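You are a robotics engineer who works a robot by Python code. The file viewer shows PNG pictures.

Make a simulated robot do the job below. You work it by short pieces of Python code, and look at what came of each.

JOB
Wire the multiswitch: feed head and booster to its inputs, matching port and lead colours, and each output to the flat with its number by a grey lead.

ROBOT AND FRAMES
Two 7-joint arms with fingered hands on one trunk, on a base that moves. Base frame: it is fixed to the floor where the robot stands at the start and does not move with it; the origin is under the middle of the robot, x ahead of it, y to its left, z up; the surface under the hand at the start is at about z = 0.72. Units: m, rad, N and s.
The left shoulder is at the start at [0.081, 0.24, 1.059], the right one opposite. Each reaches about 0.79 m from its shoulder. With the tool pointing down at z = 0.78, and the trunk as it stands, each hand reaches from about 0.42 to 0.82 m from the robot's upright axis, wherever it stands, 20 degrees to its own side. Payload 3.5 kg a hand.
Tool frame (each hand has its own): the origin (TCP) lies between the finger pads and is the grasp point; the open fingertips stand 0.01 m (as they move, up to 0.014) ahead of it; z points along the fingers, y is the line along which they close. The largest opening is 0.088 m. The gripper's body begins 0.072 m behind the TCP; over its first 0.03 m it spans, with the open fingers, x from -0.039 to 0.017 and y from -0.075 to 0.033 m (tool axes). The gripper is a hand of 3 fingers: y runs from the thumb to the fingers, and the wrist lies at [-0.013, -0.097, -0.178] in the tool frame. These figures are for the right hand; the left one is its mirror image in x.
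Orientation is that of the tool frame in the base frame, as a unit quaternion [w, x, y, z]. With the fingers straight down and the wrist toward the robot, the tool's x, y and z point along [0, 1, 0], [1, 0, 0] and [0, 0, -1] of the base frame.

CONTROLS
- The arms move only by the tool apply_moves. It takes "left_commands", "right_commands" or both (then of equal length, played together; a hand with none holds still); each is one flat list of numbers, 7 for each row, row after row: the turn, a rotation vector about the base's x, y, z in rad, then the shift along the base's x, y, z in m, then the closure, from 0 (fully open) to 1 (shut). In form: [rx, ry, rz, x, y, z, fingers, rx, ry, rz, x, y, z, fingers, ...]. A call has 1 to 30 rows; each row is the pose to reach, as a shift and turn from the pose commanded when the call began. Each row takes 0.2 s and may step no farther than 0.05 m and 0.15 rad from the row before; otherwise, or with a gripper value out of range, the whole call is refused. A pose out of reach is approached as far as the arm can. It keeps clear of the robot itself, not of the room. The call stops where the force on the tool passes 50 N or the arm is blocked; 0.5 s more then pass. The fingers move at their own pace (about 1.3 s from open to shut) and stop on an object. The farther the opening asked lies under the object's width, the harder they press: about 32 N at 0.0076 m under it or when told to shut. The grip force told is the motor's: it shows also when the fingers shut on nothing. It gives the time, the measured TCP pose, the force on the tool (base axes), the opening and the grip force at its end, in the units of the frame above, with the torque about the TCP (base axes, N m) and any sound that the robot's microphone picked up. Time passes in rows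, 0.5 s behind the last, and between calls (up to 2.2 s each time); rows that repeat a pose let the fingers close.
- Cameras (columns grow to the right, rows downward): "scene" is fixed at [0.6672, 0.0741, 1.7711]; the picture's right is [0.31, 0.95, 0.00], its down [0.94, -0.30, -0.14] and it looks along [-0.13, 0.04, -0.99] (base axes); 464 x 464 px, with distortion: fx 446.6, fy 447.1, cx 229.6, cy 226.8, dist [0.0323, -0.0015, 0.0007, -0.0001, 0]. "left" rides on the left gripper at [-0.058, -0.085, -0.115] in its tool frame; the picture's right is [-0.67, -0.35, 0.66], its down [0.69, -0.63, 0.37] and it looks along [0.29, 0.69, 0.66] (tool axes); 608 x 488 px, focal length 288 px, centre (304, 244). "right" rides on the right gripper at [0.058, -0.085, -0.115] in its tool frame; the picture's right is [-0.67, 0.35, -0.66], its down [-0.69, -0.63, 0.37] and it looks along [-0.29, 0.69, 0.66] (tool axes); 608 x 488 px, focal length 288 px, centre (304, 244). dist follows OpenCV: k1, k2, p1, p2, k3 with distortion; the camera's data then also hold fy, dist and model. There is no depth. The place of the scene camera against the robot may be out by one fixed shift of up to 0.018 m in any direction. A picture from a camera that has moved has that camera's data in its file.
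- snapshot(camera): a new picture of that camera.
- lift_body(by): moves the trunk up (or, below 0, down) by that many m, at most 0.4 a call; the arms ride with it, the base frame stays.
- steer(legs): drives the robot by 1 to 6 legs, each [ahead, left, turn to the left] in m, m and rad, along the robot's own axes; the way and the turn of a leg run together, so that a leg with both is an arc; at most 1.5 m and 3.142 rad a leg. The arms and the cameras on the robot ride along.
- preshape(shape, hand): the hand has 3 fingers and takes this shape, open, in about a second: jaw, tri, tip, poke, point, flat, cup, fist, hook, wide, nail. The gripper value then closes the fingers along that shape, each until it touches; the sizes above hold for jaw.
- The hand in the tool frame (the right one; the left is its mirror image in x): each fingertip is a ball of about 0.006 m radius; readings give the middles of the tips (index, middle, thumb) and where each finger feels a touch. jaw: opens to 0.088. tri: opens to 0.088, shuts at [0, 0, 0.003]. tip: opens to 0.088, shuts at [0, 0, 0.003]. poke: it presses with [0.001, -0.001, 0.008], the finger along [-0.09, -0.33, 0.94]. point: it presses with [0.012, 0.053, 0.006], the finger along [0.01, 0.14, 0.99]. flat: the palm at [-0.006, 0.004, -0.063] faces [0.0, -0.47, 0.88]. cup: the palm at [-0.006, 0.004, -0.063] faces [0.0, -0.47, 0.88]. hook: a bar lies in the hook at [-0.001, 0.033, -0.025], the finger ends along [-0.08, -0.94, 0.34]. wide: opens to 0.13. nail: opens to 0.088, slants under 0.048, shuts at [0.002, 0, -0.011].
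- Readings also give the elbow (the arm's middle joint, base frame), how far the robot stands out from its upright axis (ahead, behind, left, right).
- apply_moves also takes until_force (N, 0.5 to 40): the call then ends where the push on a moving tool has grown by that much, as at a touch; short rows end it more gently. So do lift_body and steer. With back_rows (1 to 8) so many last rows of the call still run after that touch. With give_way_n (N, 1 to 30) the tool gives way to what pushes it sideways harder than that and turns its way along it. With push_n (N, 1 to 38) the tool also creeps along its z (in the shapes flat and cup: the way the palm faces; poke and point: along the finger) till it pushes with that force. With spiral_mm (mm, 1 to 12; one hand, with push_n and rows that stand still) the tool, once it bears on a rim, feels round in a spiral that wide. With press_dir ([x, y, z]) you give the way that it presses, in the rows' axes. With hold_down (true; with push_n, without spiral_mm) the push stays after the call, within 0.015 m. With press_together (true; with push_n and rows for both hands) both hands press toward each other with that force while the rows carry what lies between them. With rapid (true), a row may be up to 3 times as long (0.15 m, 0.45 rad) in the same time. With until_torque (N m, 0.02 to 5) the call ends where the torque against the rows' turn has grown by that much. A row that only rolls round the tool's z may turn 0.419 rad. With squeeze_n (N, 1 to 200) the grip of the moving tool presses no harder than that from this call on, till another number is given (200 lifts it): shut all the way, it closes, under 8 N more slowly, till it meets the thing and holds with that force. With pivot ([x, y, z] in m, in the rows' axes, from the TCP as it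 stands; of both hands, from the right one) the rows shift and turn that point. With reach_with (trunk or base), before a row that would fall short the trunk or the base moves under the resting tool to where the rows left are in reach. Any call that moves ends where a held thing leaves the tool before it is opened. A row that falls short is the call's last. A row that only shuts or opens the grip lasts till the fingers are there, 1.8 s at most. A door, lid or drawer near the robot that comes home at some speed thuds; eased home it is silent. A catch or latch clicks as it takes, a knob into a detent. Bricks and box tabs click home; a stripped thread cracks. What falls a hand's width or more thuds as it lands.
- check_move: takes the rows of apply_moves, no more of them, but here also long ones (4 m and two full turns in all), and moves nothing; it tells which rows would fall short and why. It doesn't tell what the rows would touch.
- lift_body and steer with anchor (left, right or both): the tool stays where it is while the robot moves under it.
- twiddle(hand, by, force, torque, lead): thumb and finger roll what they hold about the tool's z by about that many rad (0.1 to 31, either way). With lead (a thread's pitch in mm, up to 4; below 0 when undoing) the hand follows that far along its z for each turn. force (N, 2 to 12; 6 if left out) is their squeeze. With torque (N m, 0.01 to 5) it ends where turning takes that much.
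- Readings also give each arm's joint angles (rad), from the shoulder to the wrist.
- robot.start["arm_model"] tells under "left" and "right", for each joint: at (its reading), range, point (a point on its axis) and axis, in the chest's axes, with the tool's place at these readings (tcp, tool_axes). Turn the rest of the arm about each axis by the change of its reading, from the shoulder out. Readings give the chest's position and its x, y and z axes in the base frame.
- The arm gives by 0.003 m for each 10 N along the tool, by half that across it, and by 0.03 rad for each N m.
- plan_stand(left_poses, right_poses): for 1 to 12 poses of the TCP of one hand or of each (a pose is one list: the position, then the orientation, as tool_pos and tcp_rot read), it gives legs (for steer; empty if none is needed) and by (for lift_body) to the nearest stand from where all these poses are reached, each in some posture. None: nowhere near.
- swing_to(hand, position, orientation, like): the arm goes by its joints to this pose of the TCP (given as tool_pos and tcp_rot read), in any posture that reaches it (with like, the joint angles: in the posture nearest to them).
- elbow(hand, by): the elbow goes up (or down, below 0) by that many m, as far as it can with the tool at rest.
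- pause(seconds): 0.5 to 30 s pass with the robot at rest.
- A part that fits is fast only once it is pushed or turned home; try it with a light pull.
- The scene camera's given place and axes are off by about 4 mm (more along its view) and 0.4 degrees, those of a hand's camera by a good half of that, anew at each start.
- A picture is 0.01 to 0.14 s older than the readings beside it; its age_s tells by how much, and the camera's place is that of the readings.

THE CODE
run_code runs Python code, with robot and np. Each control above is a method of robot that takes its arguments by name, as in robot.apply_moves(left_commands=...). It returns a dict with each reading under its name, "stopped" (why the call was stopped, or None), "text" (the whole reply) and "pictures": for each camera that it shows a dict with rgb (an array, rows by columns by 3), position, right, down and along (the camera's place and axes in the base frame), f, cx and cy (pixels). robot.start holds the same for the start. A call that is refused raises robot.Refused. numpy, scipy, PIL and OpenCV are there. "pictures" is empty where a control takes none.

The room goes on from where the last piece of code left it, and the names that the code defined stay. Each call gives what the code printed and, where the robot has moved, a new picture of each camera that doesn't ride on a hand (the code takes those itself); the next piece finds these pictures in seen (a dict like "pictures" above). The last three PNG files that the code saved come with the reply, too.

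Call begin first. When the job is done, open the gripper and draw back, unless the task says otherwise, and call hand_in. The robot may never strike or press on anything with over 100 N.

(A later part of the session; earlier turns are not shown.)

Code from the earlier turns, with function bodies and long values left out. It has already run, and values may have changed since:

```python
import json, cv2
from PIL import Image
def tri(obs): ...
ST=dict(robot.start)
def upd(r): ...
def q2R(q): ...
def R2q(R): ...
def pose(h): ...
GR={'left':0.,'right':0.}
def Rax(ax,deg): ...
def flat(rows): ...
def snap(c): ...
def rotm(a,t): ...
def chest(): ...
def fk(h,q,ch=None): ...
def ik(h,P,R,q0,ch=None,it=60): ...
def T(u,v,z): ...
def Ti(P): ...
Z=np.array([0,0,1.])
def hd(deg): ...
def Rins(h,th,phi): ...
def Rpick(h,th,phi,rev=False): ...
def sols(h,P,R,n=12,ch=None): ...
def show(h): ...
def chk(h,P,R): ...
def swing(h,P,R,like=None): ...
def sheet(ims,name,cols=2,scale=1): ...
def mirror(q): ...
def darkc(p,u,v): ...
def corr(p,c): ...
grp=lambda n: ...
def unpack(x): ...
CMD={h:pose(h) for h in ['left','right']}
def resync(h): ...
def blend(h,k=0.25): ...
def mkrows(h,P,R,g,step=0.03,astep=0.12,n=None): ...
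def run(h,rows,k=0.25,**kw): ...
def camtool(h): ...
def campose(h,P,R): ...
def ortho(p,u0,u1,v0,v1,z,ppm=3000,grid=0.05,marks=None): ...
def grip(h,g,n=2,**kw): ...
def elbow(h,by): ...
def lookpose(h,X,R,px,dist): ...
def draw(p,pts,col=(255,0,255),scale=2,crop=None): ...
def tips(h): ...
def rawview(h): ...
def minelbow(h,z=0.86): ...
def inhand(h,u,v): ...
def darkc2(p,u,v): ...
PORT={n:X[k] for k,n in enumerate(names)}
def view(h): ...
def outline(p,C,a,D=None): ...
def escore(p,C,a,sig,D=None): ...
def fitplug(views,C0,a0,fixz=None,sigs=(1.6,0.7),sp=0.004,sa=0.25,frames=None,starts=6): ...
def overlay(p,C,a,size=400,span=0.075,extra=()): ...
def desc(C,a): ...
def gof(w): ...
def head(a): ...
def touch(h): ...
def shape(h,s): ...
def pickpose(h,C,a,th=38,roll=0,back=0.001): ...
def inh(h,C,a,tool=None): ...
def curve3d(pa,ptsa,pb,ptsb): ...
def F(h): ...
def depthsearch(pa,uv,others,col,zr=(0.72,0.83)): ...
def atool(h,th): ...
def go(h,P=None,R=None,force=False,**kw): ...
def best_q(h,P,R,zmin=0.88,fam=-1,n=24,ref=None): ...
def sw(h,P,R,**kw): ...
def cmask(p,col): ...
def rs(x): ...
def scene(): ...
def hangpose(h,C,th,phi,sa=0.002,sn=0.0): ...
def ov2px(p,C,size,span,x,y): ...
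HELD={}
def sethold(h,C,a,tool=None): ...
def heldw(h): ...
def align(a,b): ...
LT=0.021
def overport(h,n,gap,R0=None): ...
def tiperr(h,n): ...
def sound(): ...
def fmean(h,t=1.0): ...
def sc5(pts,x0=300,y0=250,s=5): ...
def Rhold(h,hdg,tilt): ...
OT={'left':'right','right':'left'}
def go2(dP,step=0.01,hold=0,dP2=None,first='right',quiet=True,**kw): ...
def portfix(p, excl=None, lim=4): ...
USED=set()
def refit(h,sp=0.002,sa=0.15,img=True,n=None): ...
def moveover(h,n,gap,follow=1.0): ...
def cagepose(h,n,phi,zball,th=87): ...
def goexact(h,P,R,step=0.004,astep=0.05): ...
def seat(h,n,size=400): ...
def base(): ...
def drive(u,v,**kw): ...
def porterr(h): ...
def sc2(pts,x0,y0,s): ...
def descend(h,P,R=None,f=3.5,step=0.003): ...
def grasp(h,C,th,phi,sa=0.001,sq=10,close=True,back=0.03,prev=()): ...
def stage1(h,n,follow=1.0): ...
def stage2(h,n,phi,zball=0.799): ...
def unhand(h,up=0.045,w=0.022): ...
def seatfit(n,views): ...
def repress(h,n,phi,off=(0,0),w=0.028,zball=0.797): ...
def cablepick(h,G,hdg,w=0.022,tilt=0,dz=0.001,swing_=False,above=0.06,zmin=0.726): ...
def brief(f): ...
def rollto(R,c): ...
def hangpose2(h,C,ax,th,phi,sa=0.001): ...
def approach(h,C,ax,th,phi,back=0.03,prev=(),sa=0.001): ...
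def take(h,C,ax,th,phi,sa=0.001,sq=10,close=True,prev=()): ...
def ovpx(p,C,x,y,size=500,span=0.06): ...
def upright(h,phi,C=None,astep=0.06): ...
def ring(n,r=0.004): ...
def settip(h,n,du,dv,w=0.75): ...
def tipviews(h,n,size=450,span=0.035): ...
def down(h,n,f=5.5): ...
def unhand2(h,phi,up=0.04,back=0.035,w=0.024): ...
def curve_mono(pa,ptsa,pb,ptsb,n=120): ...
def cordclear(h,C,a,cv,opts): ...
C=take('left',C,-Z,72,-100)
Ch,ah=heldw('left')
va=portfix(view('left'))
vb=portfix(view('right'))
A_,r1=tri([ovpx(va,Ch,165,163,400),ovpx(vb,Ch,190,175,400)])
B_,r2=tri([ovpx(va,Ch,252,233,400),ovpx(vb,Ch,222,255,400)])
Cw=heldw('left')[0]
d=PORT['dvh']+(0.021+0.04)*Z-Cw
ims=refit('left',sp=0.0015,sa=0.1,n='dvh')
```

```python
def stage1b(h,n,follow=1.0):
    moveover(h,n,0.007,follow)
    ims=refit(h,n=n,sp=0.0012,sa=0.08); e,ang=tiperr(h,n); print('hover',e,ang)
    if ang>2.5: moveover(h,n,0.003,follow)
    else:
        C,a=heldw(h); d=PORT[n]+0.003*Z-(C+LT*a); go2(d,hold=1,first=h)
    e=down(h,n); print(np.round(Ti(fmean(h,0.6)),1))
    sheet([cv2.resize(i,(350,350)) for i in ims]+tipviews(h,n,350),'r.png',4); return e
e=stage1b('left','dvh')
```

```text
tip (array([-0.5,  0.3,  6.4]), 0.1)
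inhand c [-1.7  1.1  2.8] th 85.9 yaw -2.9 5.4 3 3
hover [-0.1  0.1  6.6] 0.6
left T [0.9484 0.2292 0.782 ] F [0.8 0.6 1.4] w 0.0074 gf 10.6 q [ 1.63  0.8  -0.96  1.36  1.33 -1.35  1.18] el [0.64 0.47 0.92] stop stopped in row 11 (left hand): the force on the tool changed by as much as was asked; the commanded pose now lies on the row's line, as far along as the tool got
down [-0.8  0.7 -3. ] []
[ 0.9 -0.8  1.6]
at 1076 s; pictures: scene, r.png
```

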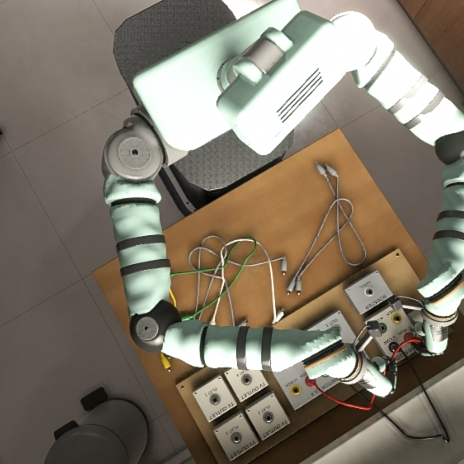

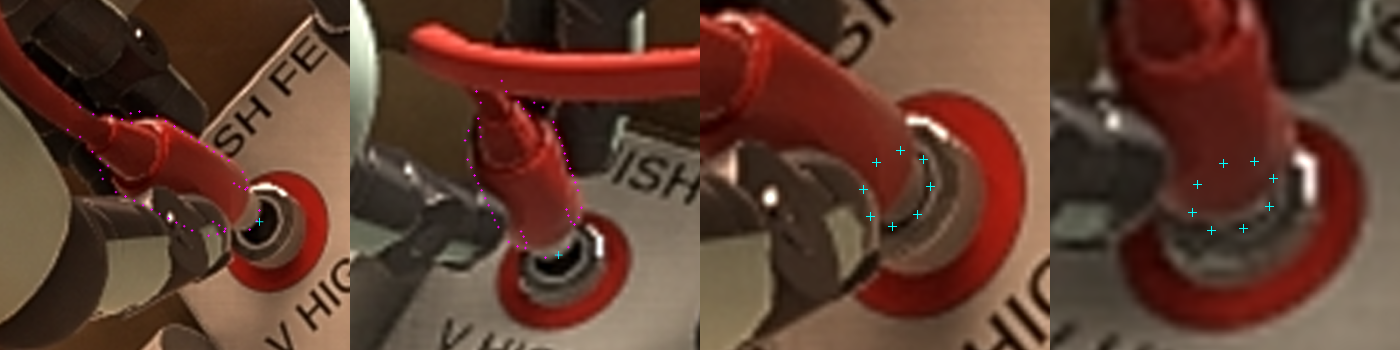

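```python
ok=stage2('left','dvh',-100); print(ok)
ims=seat('left','dvh',350)
if ok:
    USED.add('dvh'); unhand2('left',-100)
    va=portfix(view('left')); vb=portfix(view('right')); ims+=[cv2.resize(i,(350,350)) for i in seatfit('dvh',[va,vb])]
sheet(ims,'r.png',4); sheet([view('left'),view('right')],'h.png')
```

```text
cage 0.0026 [-, -, [-0.0032, -0.0034, 0.0039]]
push 13.4 [-0.4 -0.7  0.2] [] None
push 17.8 [-0.2  0.   0.6] [] None
False
at 1086 s; pictures: scene, r.png, h.png
```

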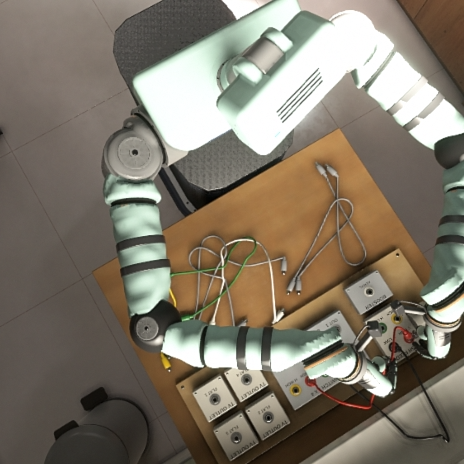

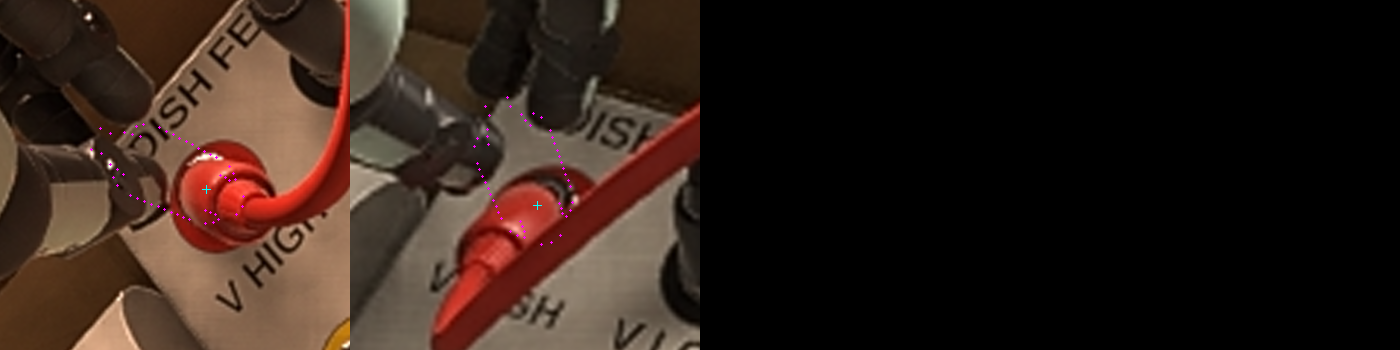

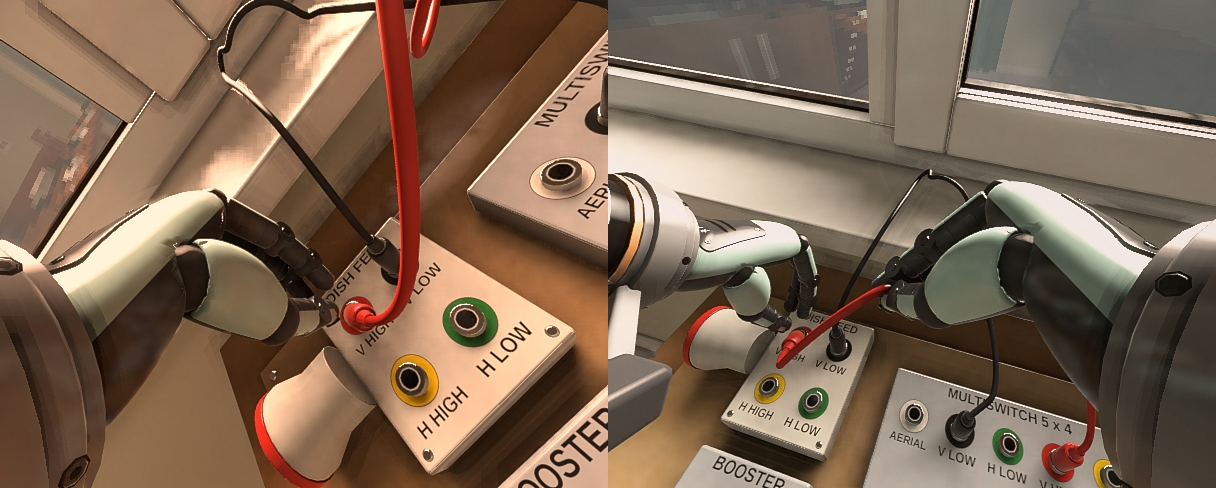

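```python
grip('left',gof(0.032),n=2)
go('left',CMD['left'][0]+T(0,0.02,0.04),step=0.012,quiet=True)
go('left',T(0.88,0.29,0.87),Rins('left',70,-100),quiet=True)
go('right',T(0.915,0.135,0.985),Rins('right',50,85),step=0.006,astep=0.05,hold=4,until_force=4)
upd(robot.pause(seconds=1))
vl=portfix(view('left')); vr=portfix(view('right')); sheet([vl,vr],'h.png')
```

```text
right T [0.9154 0.1358 0.9855] F [ 0.1  0.4 -0.4] w 0.0003 gf 20.1 q [ 1.97  0.84 -1.    1.43  1.62 -1.26  1.76] el [ 0.64 -0.2   1.02] stop None
at 1096 s; pictures: scene, h.png
```

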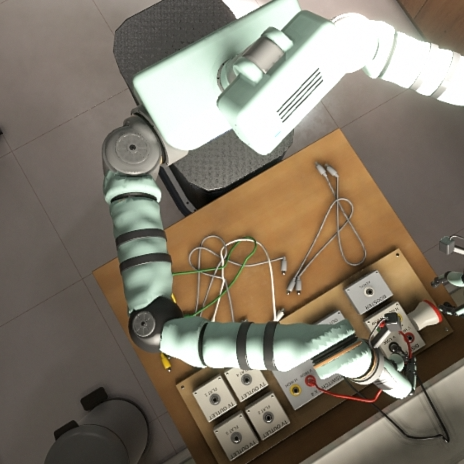

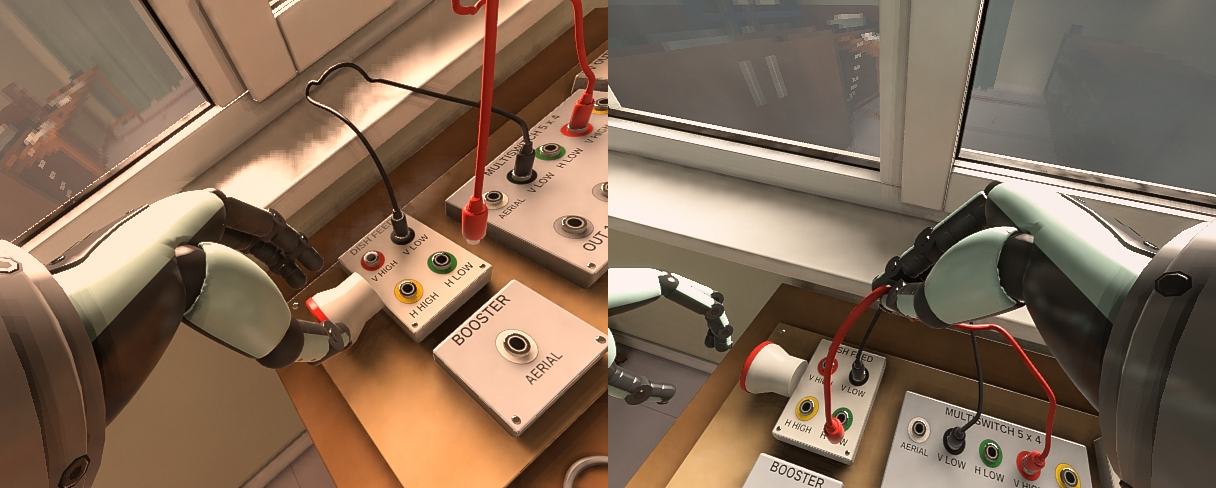

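```python
def take(h,C,ax,th,phi,sa=0.001,sq=10,close=True,prev=()):
    o=OT[h]; P,R,d=hangpose2(h,C,ax,th,phi,sa)
    go(h,P,R,step=0.006,astep=0.05,hold=3,quiet=True); v0=portfix(view(h)); v1=portfix(view(o))
    C2,ax2,sc=fitplug([v0,v1,*prev],C,ax,starts=4,sa=0.07,sp=0.002); print(desc(C2,ax2),round(sc,1),inh(h,C2,ax2))
    P2,_,_=hangpose2(h,C2,ax,th,phi,sa); e=P2-pose(h)[0]
    ims=[overlay(v0,C2,ax2,300,0.07),overlay(v1,C2,ax2,300,0.07)]
    if np.linalg.norm(e)>0.006 or sc<4.6: print('too far off / poor fit',e); sheet(ims,'r.png',4); return None
    if np.linalg.norm(e)>0.0008: go(h,CMD[h][0]+e,R,step=0.003,hold=2,quiet=True,k=0)
    if close:
        grip(h,gof(0.021),n=3); grip(h,1.0,n=4,squeeze_n=sq); print('w',ST[h+'_gripper_width'],'gf',ST[h+'_finger_force'],touch(h),ST[h+'_fingertips'])
        a,n=atool(h,th+5); HELD[h]=(sa*a+np.array([0,0.001,0.0035]),a)
        ims+=[cv2.resize(i,(300,300)) for i in refit(h,sp=0.002,sa=0.15)]
    sheet(ims,'r.png',4); return C2
C,res=tri([(vl,475,222),(vr,226,432)]); print(Ti(C),res)
C,a,sc=fitplug([vl,vr],C,-Z,starts=6,sp=0.003,sa=0.15); print(desc(C,a),sc)
C,a,va=approach('left',C,-Z,72,-100)
C=take('left',C,-Z,72,-100); show('left')
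```

```text
[0.8798 0.1743 0.8183] [[1.6, 0.6], [0.1, -1.5]]
C [0.8806 0.1756 0.8194] head -129.8 pitch -83.9 6.431642214581943
C [0.8771 0.1781 0.8265] head 11.3 pitch -88.8 6.1
C [0.8766 0.1806 0.828 ] head 90.1 pitch -88.5 7.0 inhand c [ 2.4 -1.3  2.7] th 70.5 yaw -0.3
w 0.009 gf 10.0 [[-0.006, 0.0075, 0.0018], [0.0044, 0.0059, 0.0061], [0.0009, -0.0042, 0.0032]] [[-0.0066, 0.0106, 0.0038], [0.0086, 0.0097, 0.0031], [0.0008, -0.0087, 0.0014]]
inhand c [-0.5  4.   2.3] th 72.5 yaw -5.2 5.7 7 3
left T [0.8752 0.1824 0.8312] F [0.4 0.8 0.4] w 0.009 gf 10.0 q [ 1.62  0.89 -0.89  1.66  1.51 -1.43  1.44] el [0.63 0.49 0.93] stop None
at 1107 s; pictures: scene, r.png
```

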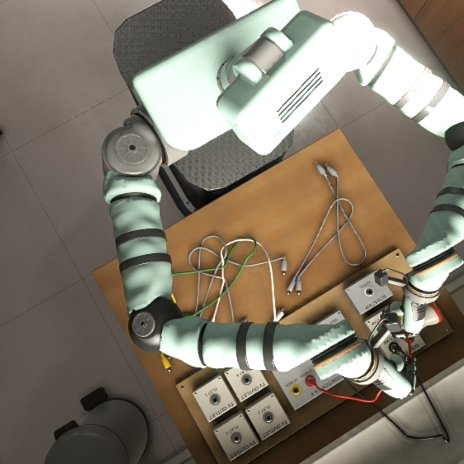

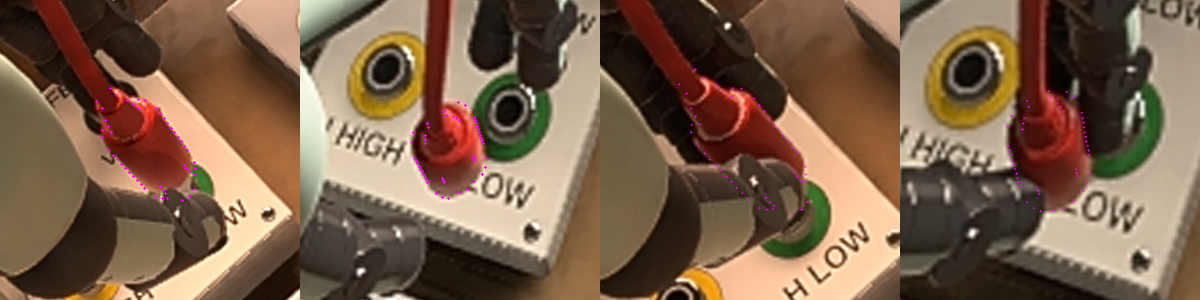

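```python
upright('left',-100)
Cw=heldw('left')[0]
go('right',Cw+T(0.01,-0.075,0.143),Rins('right',50,85),step=0.006,astep=0.05,quiet=True)
d=PORT['dvh']+(0.021+0.03)*Z-Cw
go2(d,step=0.01,first='left',hold=2,quiet=False)
refit('left',sp=0.0015,sa=0.1,n='dvh'); print(ST['left_fingertips'])
e=stage1b('left','dvh'); sheet([view('left'),view('right')],'h.png')
```

```text
left T [0.945  0.2293 0.813 ] F [-0.4  0.8  0.3] w 0.0094 gf 10.0 q [ 1.56  0.87 -0.84  1.42  1.42 -1.24  1.14] el [0.63 0.49 0.91] stop None
inhand c [-0.5  2.3  2. ] th 75.0 yaw -4.9 5.1 3 3
[[-0.0071, 0.0113, 0.0028], [0.0086, 0.0097, 0.0031], [0.0001, -0.0092, 0.0015]]
tip (array([-1. , -0.8,  6.9]), 0.4)
inhand c [0.3 3.3 1.3] th 75.9 yaw -2.7 5.0 3 2
hover [ 0.8 -0.4  7.4] 2.8
tip (array([ 0.3, -0.2,  4. ]), 0.1)
left T [0.947  0.2274 0.7806] F [ 0.6 -0.3  1.2] w 0.0077 gf 9.4 q [ 1.56  0.82 -0.88  1.36  1.39 -1.25  1.13] el [0.63 0.49 0.91] stop stopped in row 10 (left hand): the force on the tool changed by as much as was asked; the commanded pose now lies on the row's line, as far along as the tool got
down [ 0.2  0.9 -3. ] []
[0.9 0.1 0.7]
at 1118 s; pictures: scene, r.png, h.png
```

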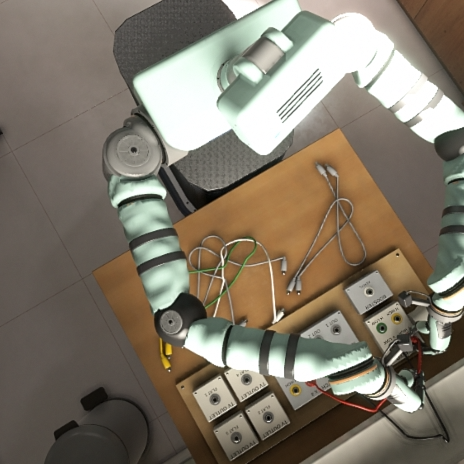

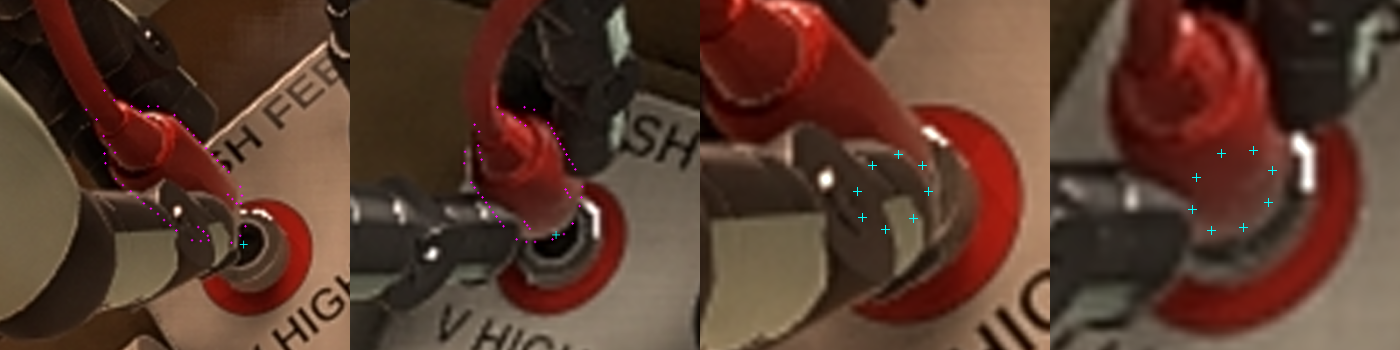

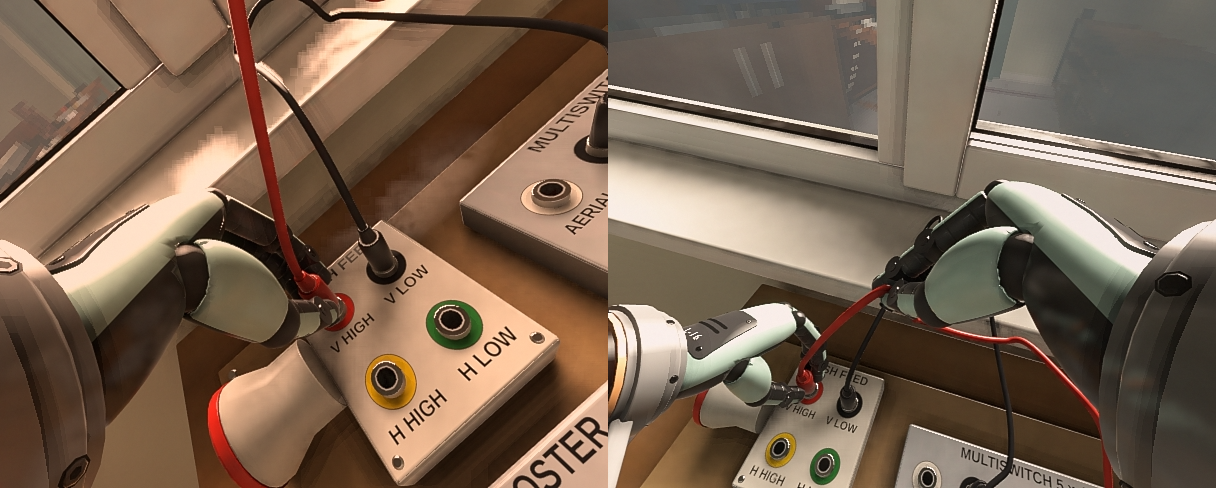

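```python
r=go2(-0.008*Z,step=0.001,until_force=10,first='left',dP2=-0.008*Z); print(tiperr('left','dvh'),sound(),ST['left_fingertips'],ST['left_gripper_width'],touch('left'))
ims=refit('left',sp=0.002,sa=0.1,n='dvh'); print(tiperr('left','dvh'))
sheet([cv2.resize(i,(350,350)) for i in ims]+tipviews('left','dvh',350),'r.png',4)
```

```text
(array([ 0.6,  1.4, -6.4]), 0.4) [] [[-0.0067, 0.0094, 0.0031], [0.0086, 0.0097, 0.0031], [0.0002, -0.0091, 0.0023]] 0.0084 [[-0.0048, 0.0078, 0.0014], [0.004, 0.0069, 0.007], [0.0003, -0.0051, 0.0023]]
inhand c [-1.8  3.5  2.1] th 79.4 yaw -4.2 5.0 3 2
(array([-0.3, -2.1, -6.6]), 3.8)
at 1120 s; pictures: scene, r.png
```

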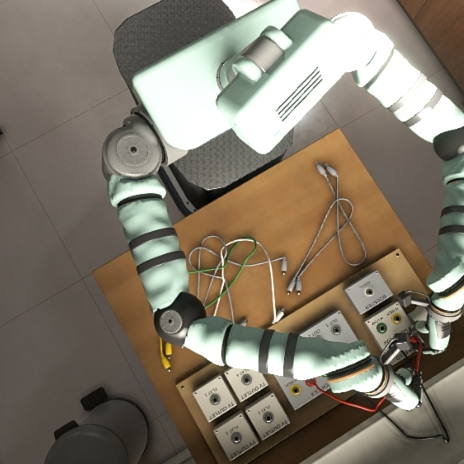

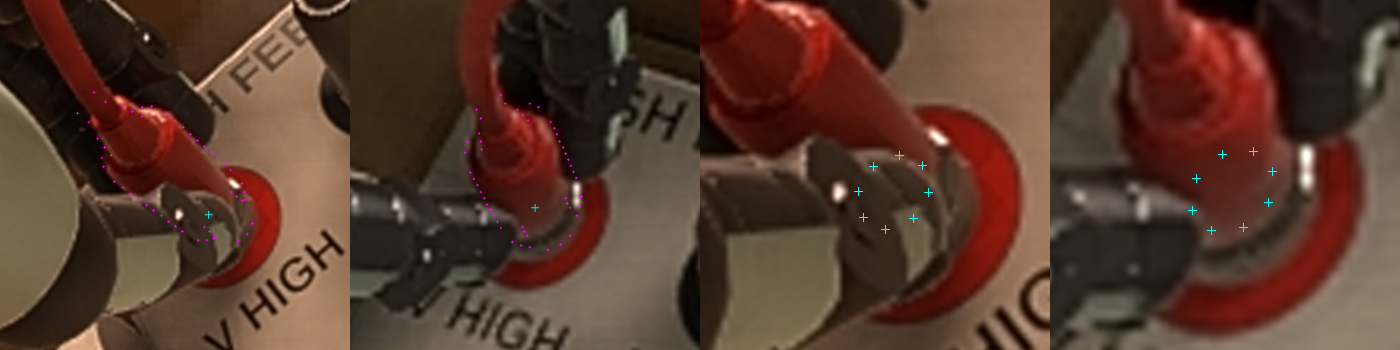

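```python
show('left')
def stage2(h,n,phi,zball=0.799,off=(0,0)):
    o=OT[h]
    grip(h,gof(0.0135),n=3); v0=view(h)
    P,R=cagepose(h,n,phi,zball); P=P+T(off[0],off[1],0); goexact(h,P,R); v1=view(h)
    grip(h,gof(0.0035),n=4,squeeze_n=6); print('cage',ST[h+'_gripper_width'],touch(h)); v2=view(h)
    S2[:]=[overlay(v,PORT[n]+0.018*Z,-Z,300,0.07) for v in (v0,v1,v2)]
    z0=pose(h)[0][2]; Pc=CMD[h][0].copy(); snd=[]
    for depth in (0.013,0.017):
        d=Pc-depth*Z-CMD[h][0]; k=max(2,int(np.ceil(np.linalg.norm(d)/0.001)))
        r=upd(robot.apply_moves(**{h+'_commands':flat([[0,0,0,*(d*(i+1)/k),GR[h]] for i in range(k)])},until_force=16))
        if r['stopped']: resync(h)
        else: CMD[h]=(CMD[h][0]+d,CMD[h][1])
        snd+=sound(); print('push',round((z0-pose(h)[0][2])*1000,1),F(h),snd,r['stopped'])
        if snd or r['stopped']: break
    ok=any('snap' in s_ for s_ in snd)
    S2.append(overlay(view(h),PORT[n]+0.012*Z,-Z,300,0.07))
    d=Pc-0.004*Z-CMD[h][0]; run(h,[[0,0,0,*(d*(i+1)/3),GR[h]] for i in range(3)])
    return ok
S2=[]
def finish(h,n,phi,**kw):
    ok=stage2(h,n,phi,**kw); print(ok); ims=list(S2)
    if ok:
        USED.add(n); unhand2(h,phi)
        va=portfix(view(h)); vb=portfix(view(OT[h])); ims+=[cv2.resize(i,(300,300)) for i in seatfit(n,[va,vb])]
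    else: ims+=seat(h,n,300)
    sheet(ims,'r.png',4); return ok
finish('left','dvh',-100); sheet([view('left'),view('right')],'h.png')
```

```text
left T [0.9472 0.228  0.7772] F [ 0.9  1.  10.4] w 0.0084 gf 9.6 q [ 1.55  0.81 -0.88  1.36  1.37 -1.24  1.12] el [0.63 0.48 0.9 ] stop None
left T [0.9493 0.2253 0.798 ] F [ 0.5 -0.8  1.9] w 0.0143 gf 0.1 q [ 1.68  0.76 -0.95  1.3   1.42 -1.46  1.15] el [0.65 0.45 0.93] stop None
  !! off target
cage 0.0042 None
push 12.4 [-0.   0.7  3.6] [] None
push 14.3 [ 0.5 -0.1  7.3] [] None
False
at 1132 s; pictures: scene, r.png, h.png
```

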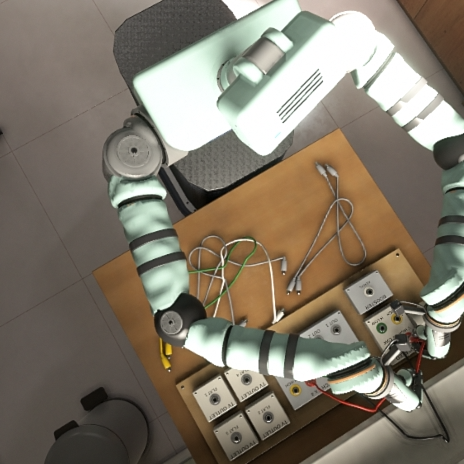

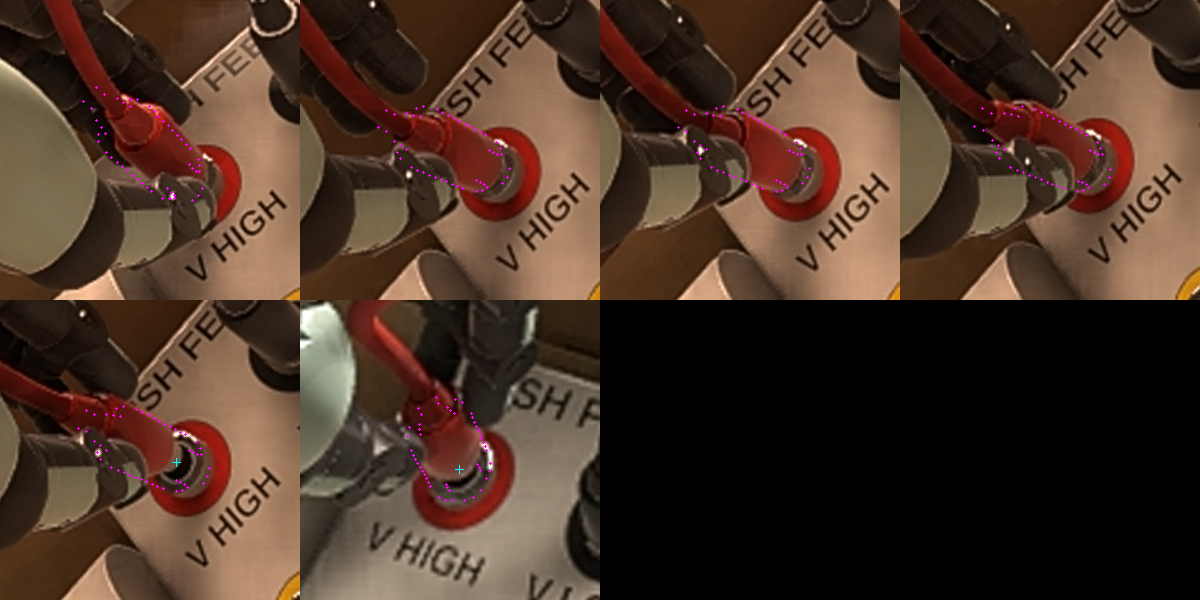

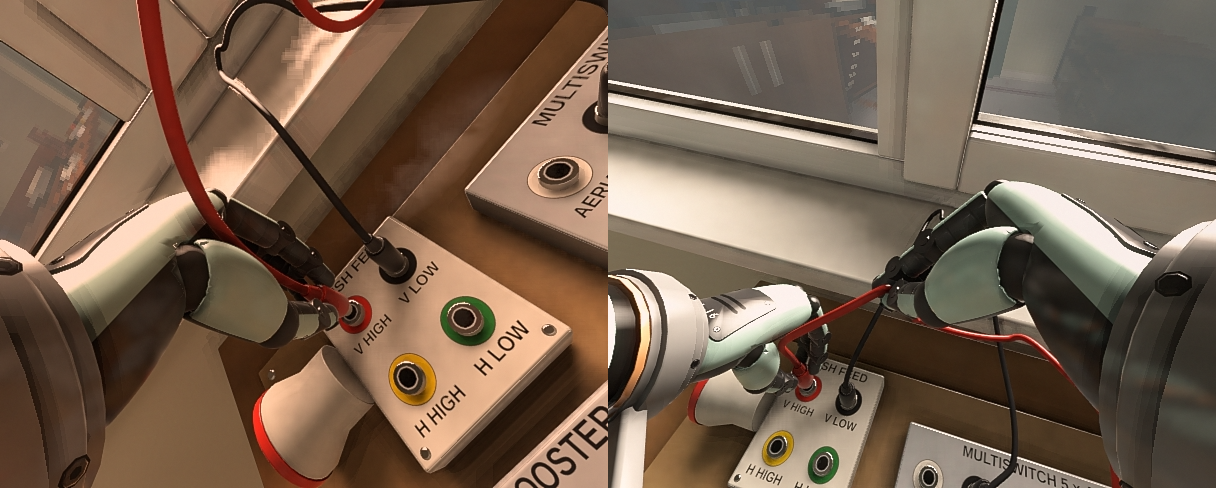

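```python
show('left'); print(ST['left_fingertips'],touch('left'))
sethold('left',PORT['dvh']+0.025*Z,-Z)
ims=refit('left',sp=0.003,sa=0.15,n='dvh'); print(tiperr('left','dvh'))
sheet([cv2.resize(i,(350,350)) for i in ims]+tipviews('left','dvh',350),'r.png',4)
```

```text
left T [0.9476 0.2265 0.7972] F [ 1.1  0.6 -0.3] w 0.0033 gf 0.0 q [ 1.68  0.76 -0.95  1.3   1.41 -1.46  1.15] el [0.65 0.46 0.93] stop None
[[-0.0074, 0.0075, 0.003], [0.0068, 0.0076, 0.0039], [0.0013, -0.0103, 0.0035]] [[-0.0066, 0.0044, 0.0029], [0.0044, 0.0064, 0.0055], [0.0013, -0.0064, 0.0026]]
inhand c [ 0.1  2.5 10.2] th 86.3 yaw 0.5 4.5 3 2
(array([-0. , -0.2,  4.6]), 0.8)
at 1132 s; pictures: r.png
```

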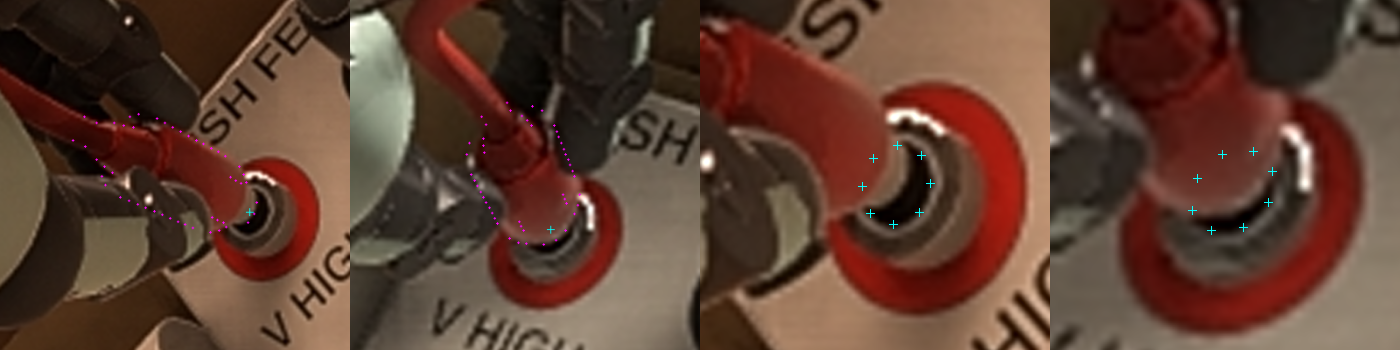

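```python
r=go2(-0.009*Z,step=0.001,until_force=4,first='left',dP2=np.zeros(3)); print(tiperr('left','dvh'),F('left'))
ims=tipviews('left','dvh',300)
def cage(h,n,phi,zball=0.799,off=(0,0),w=0.0,sq=8,wopen=0.0135):
    grip(h,gof(wopen),n=3); v0=view(h)
    P,R=cagepose(h,n,phi,zball); P=P+T(off[0],off[1],0); goexact(h,P,R); v1=view(h); print('at',np.round(Ti(pose(h)[0]-P)*1000,1))
    grip(h,gof(w) if w>0 else 1.0,n=4,squeeze_n=sq); print('cage',ST[h+'_gripper_width'],ST[h+'_finger_force'],touch(h),ST[h+'_fingertips'],F(h)); v2=view(h)
    S2[:]=[overlay(v,PORT[n]+0.018*Z,-Z,300,0.07) for v in (v0,v1,v2,view(OT[h]))]
cage('left','dvh',-100,zball=0.7985)
sheet(ims+[Image.new('RGB',(300,300))]*2+S2,'r.png',4)
```

```text
left T [0.9481 0.2274 0.7905] F [1.8 1.6 0.9] w 0.0035 gf 0.0 q [ 1.66  0.76 -0.95  1.3   1.4  -1.45  1.14] el [0.64 0.46 0.93] stop stopped in row 9 (left hand): the force on the tool changed by as much as was asked; the commanded pose now lies on the row's line, as far along as the tool got
(array([ 0.6,  0.8, -2.1]), 0.9) [1.8 1.6 0.9]
left T [0.9482 0.2243 0.8018] F [-0.6  0.1  0.4] w 0.0156 gf 0.1 q [ 1.68  0.76 -0.94  1.3   1.42 -1.47  1.15] el [0.64 0.46 0.93] stop stopped in row 1 (left hand): the held thing left the tool; the commanded pose is now the measured one
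at [-0.6 -2.2 -0.2]
cage 0.0021 3.8 [[-0.005, 0.004, 0.0042], -, [-0.0006, -0.0017, 0.0031]] [[-0.0076, 0.0065, 0.0042], [0.007, 0.0033, 0.0021], [0.0007, -0.0068, 0.0019]] [0.7 0.2 0.5]
at 1140 s; pictures: scene, r.png
```

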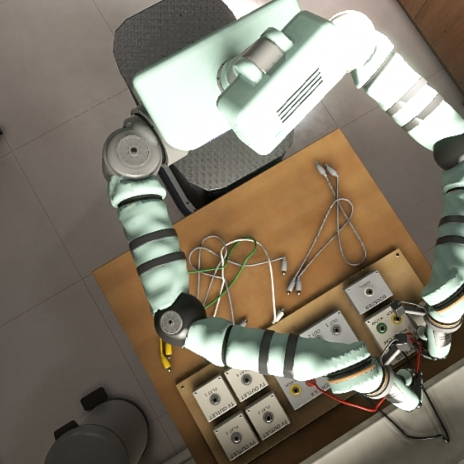

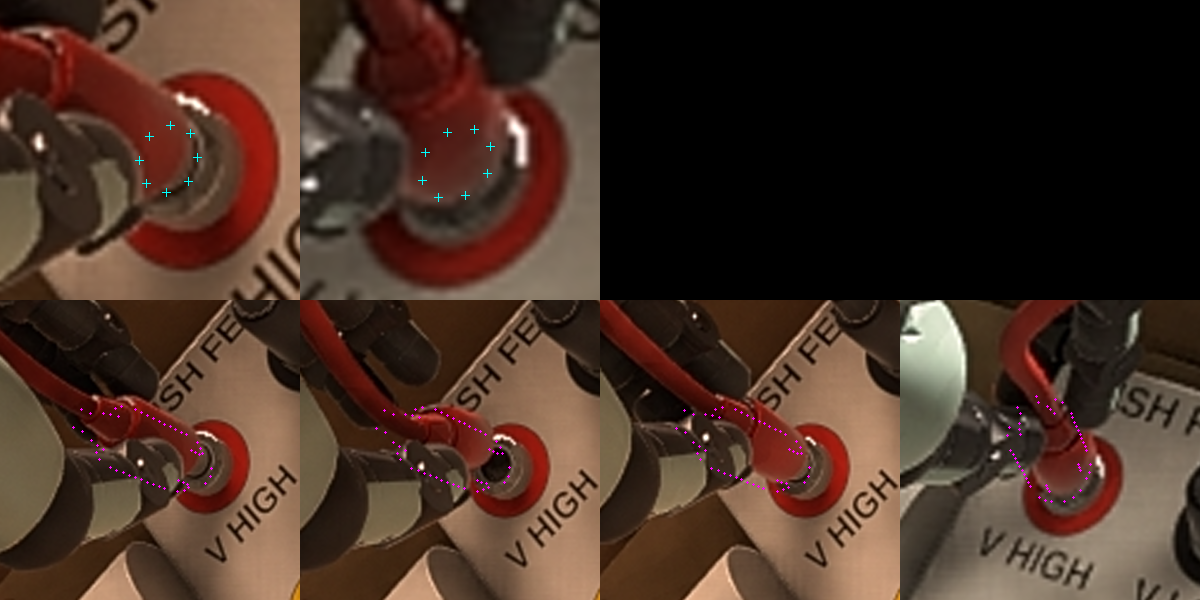

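```python
go('right',CMD['right'][0]+T(0,0,-0.008),step=0.004,quiet=True)
go('left',CMD['left'][0]+T(0.0005,0.0015,-0.002),step=0.001,quiet=True,k=0,hold=1); print(Ti(pose('left')[0]),F('left'),touch('left'))
ims=tipviews('left','dvh',350)+seat('left','dvh',350)
sheet(ims,'r.png',4)
```

```text
[0.95   0.226  0.7999] [-0.1 -0.4  2.5] [[-0.0058, 0.004, 0.0039], -, [-0.0011, -0.0017, 0.0031]]
at 1142 s; pictures: scene, r.png
```

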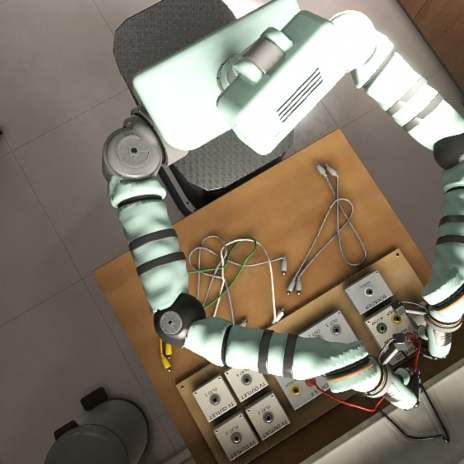

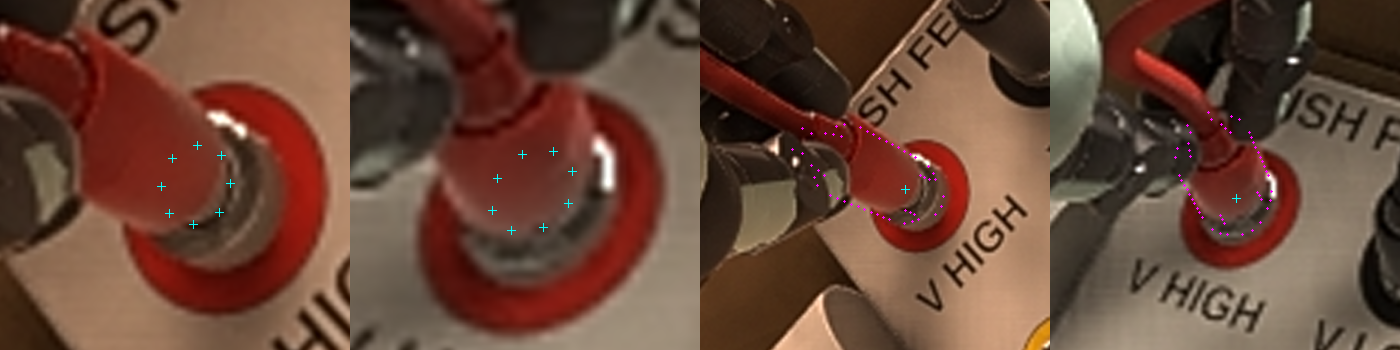

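```python
def push(h,n,depths=(0.011,0.015),f=16):
    z0=pose(h)[0][2]; Pc=CMD[h][0].copy(); snd=[]
    for depth in depths:
        d=Pc-depth*Z-CMD[h][0]; k=max(2,int(np.ceil(np.linalg.norm(d)/0.001)))
        r=upd(robot.apply_moves(**{h+'_commands':flat([[0,0,0,*(d*(i+1)/k),GR[h]] for i in range(k)])},until_force=f))
        if r['stopped']: resync(h)
        else: CMD[h]=(CMD[h][0]+d,CMD[h][1])
        snd+=sound(); print('push',round((z0-pose(h)[0][2])*1000,1),'z %.4f'%pose(h)[0][2],F(h),snd,r['stopped'],ST[h+'_gripper_width'],touch(h))
        if snd or r['stopped']: break
    return any('snap' in s_ for s_ in snd)
ok=push('left','dvh'); print(ok)
sheet(seat('left','dvh',400),'r.png',2)
```

```text
push 5.7 z 0.7942 [ 0.3  0.4 13.3] [] None 0.0005 [[-0.0054, 0.0058, 0.0057], -, [-0.0004, -0.0017, 0.003]]
push 9.3 z 0.7906 [ 1.9  0.7 14.3] ['heard: snap'] None 0.0004 [[-0.0057, 0.0047, 0.0053], -, [-0.0007, -0.0017, 0.0036]]
True
at 1146 s; pictures: scene, r.png
```

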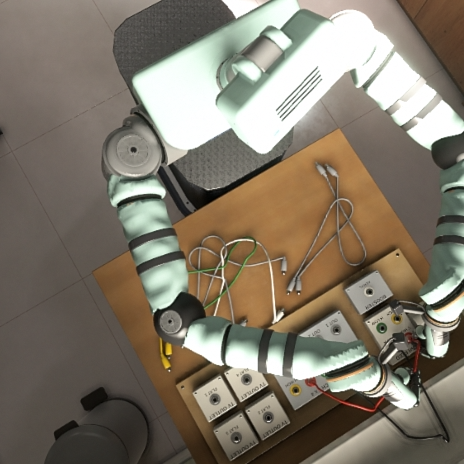

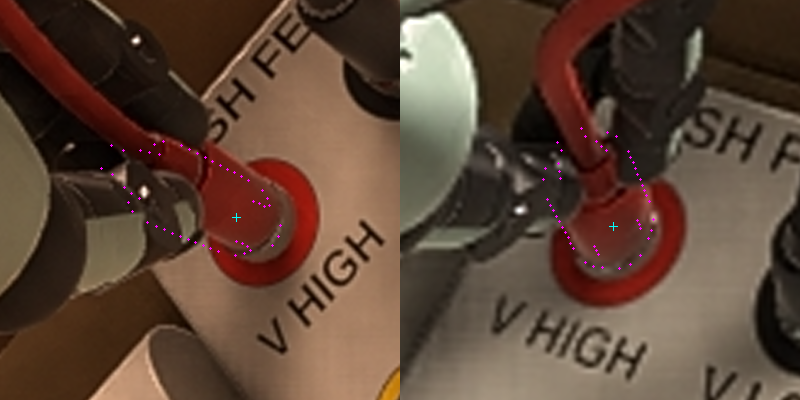

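```python
USED.add('dvh')
go('right',CMD['right'][0]+T(0,0,-0.01),step=0.005,quiet=True)
go('left',CMD['left'][0]+0.0045*Z,step=0.002,quiet=True,k=0)
unhand2('left',-100)
va=portfix(view('left')); vb=portfix(view('right')); ims=seatfit('dvh',[va,vb])
go('left',T(0.86,0.33,0.88),Rins('left',55,-95),quiet=True)
print(chk('right',T(1.03,0.16,0.875),Rins('right',40,60)))
go('right',T(0.99,0.155,0.895),Rins('right',45,70),step=0.006,astep=0.05,quiet=True,hold=1)
sheet(ims,'r.png',2); sheet([view('left'),view('right')],'h.png')
```

```text
dvh centre over socket [-0.2 -0.9 11.6] tilt 5.7 5.5
every row is in reach
at 1157 s; pictures: scene, r.png, h.png
```

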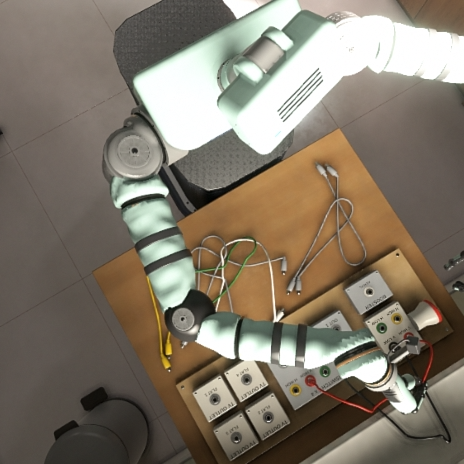

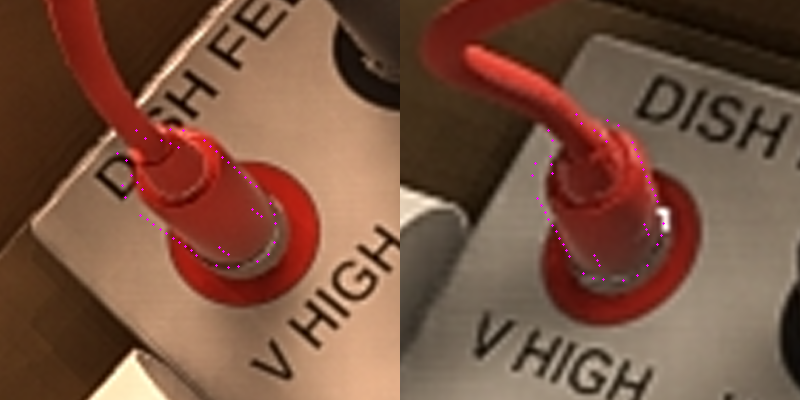

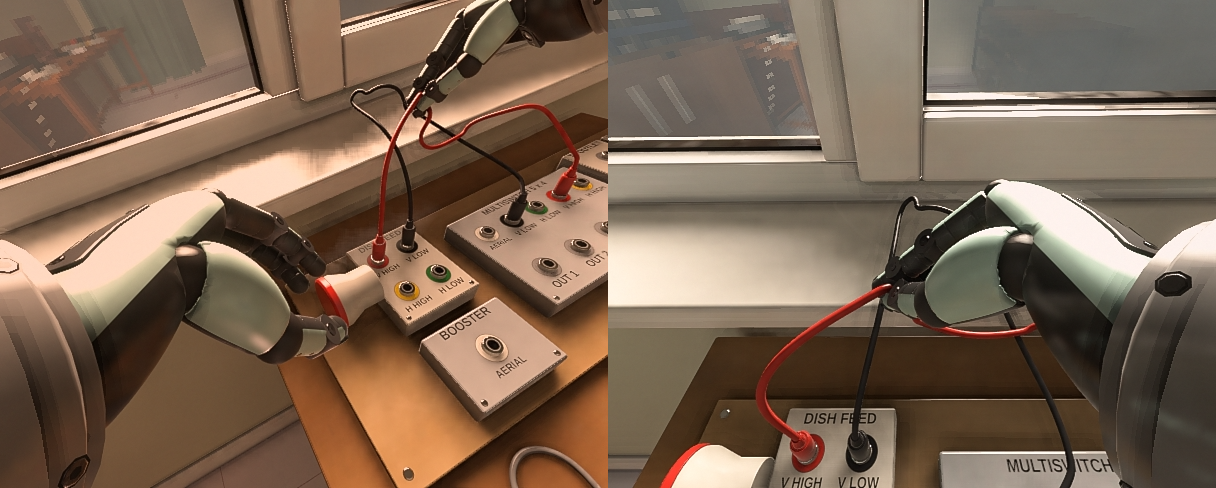

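```python
go('right',T(1.03,0.165,0.872),Rins('right',40,65),step=0.006,astep=0.05,quiet=True,hold=1,until_force=4)
v0=view('left')
grip('right',gof(0.035),n=4)
go('right',CMD['right'][0]-0.05*CMD['right'][1][:,2]+0.02*Z,step=0.012,quiet=True)
go('right',T(0.84,-0.03,0.92),Rins('right',60,90),hold=3)
vl=portfix(view('left')); vr=portfix(view('right')); sheet([v0,vl,vr],'h.png',2)
sheet([overlay(v,PORT[n]+0.012*Z,-Z,300,0.07) for v in (vl,vr) for n in ('dvh','dvl','vl','vh')],'r.png',4)
```

```text
right T [ 0.839  -0.0314  0.9207] F [ 0.1 -0.8  0. ] w 0.0335 gf 0.1 q [ 1.7   1.38 -0.92  1.88  1.8  -1.21  1.5 ] el [ 0.55 -0.34  1.01] stop None
at 1165 s; pictures: scene, h.png, r.png
```

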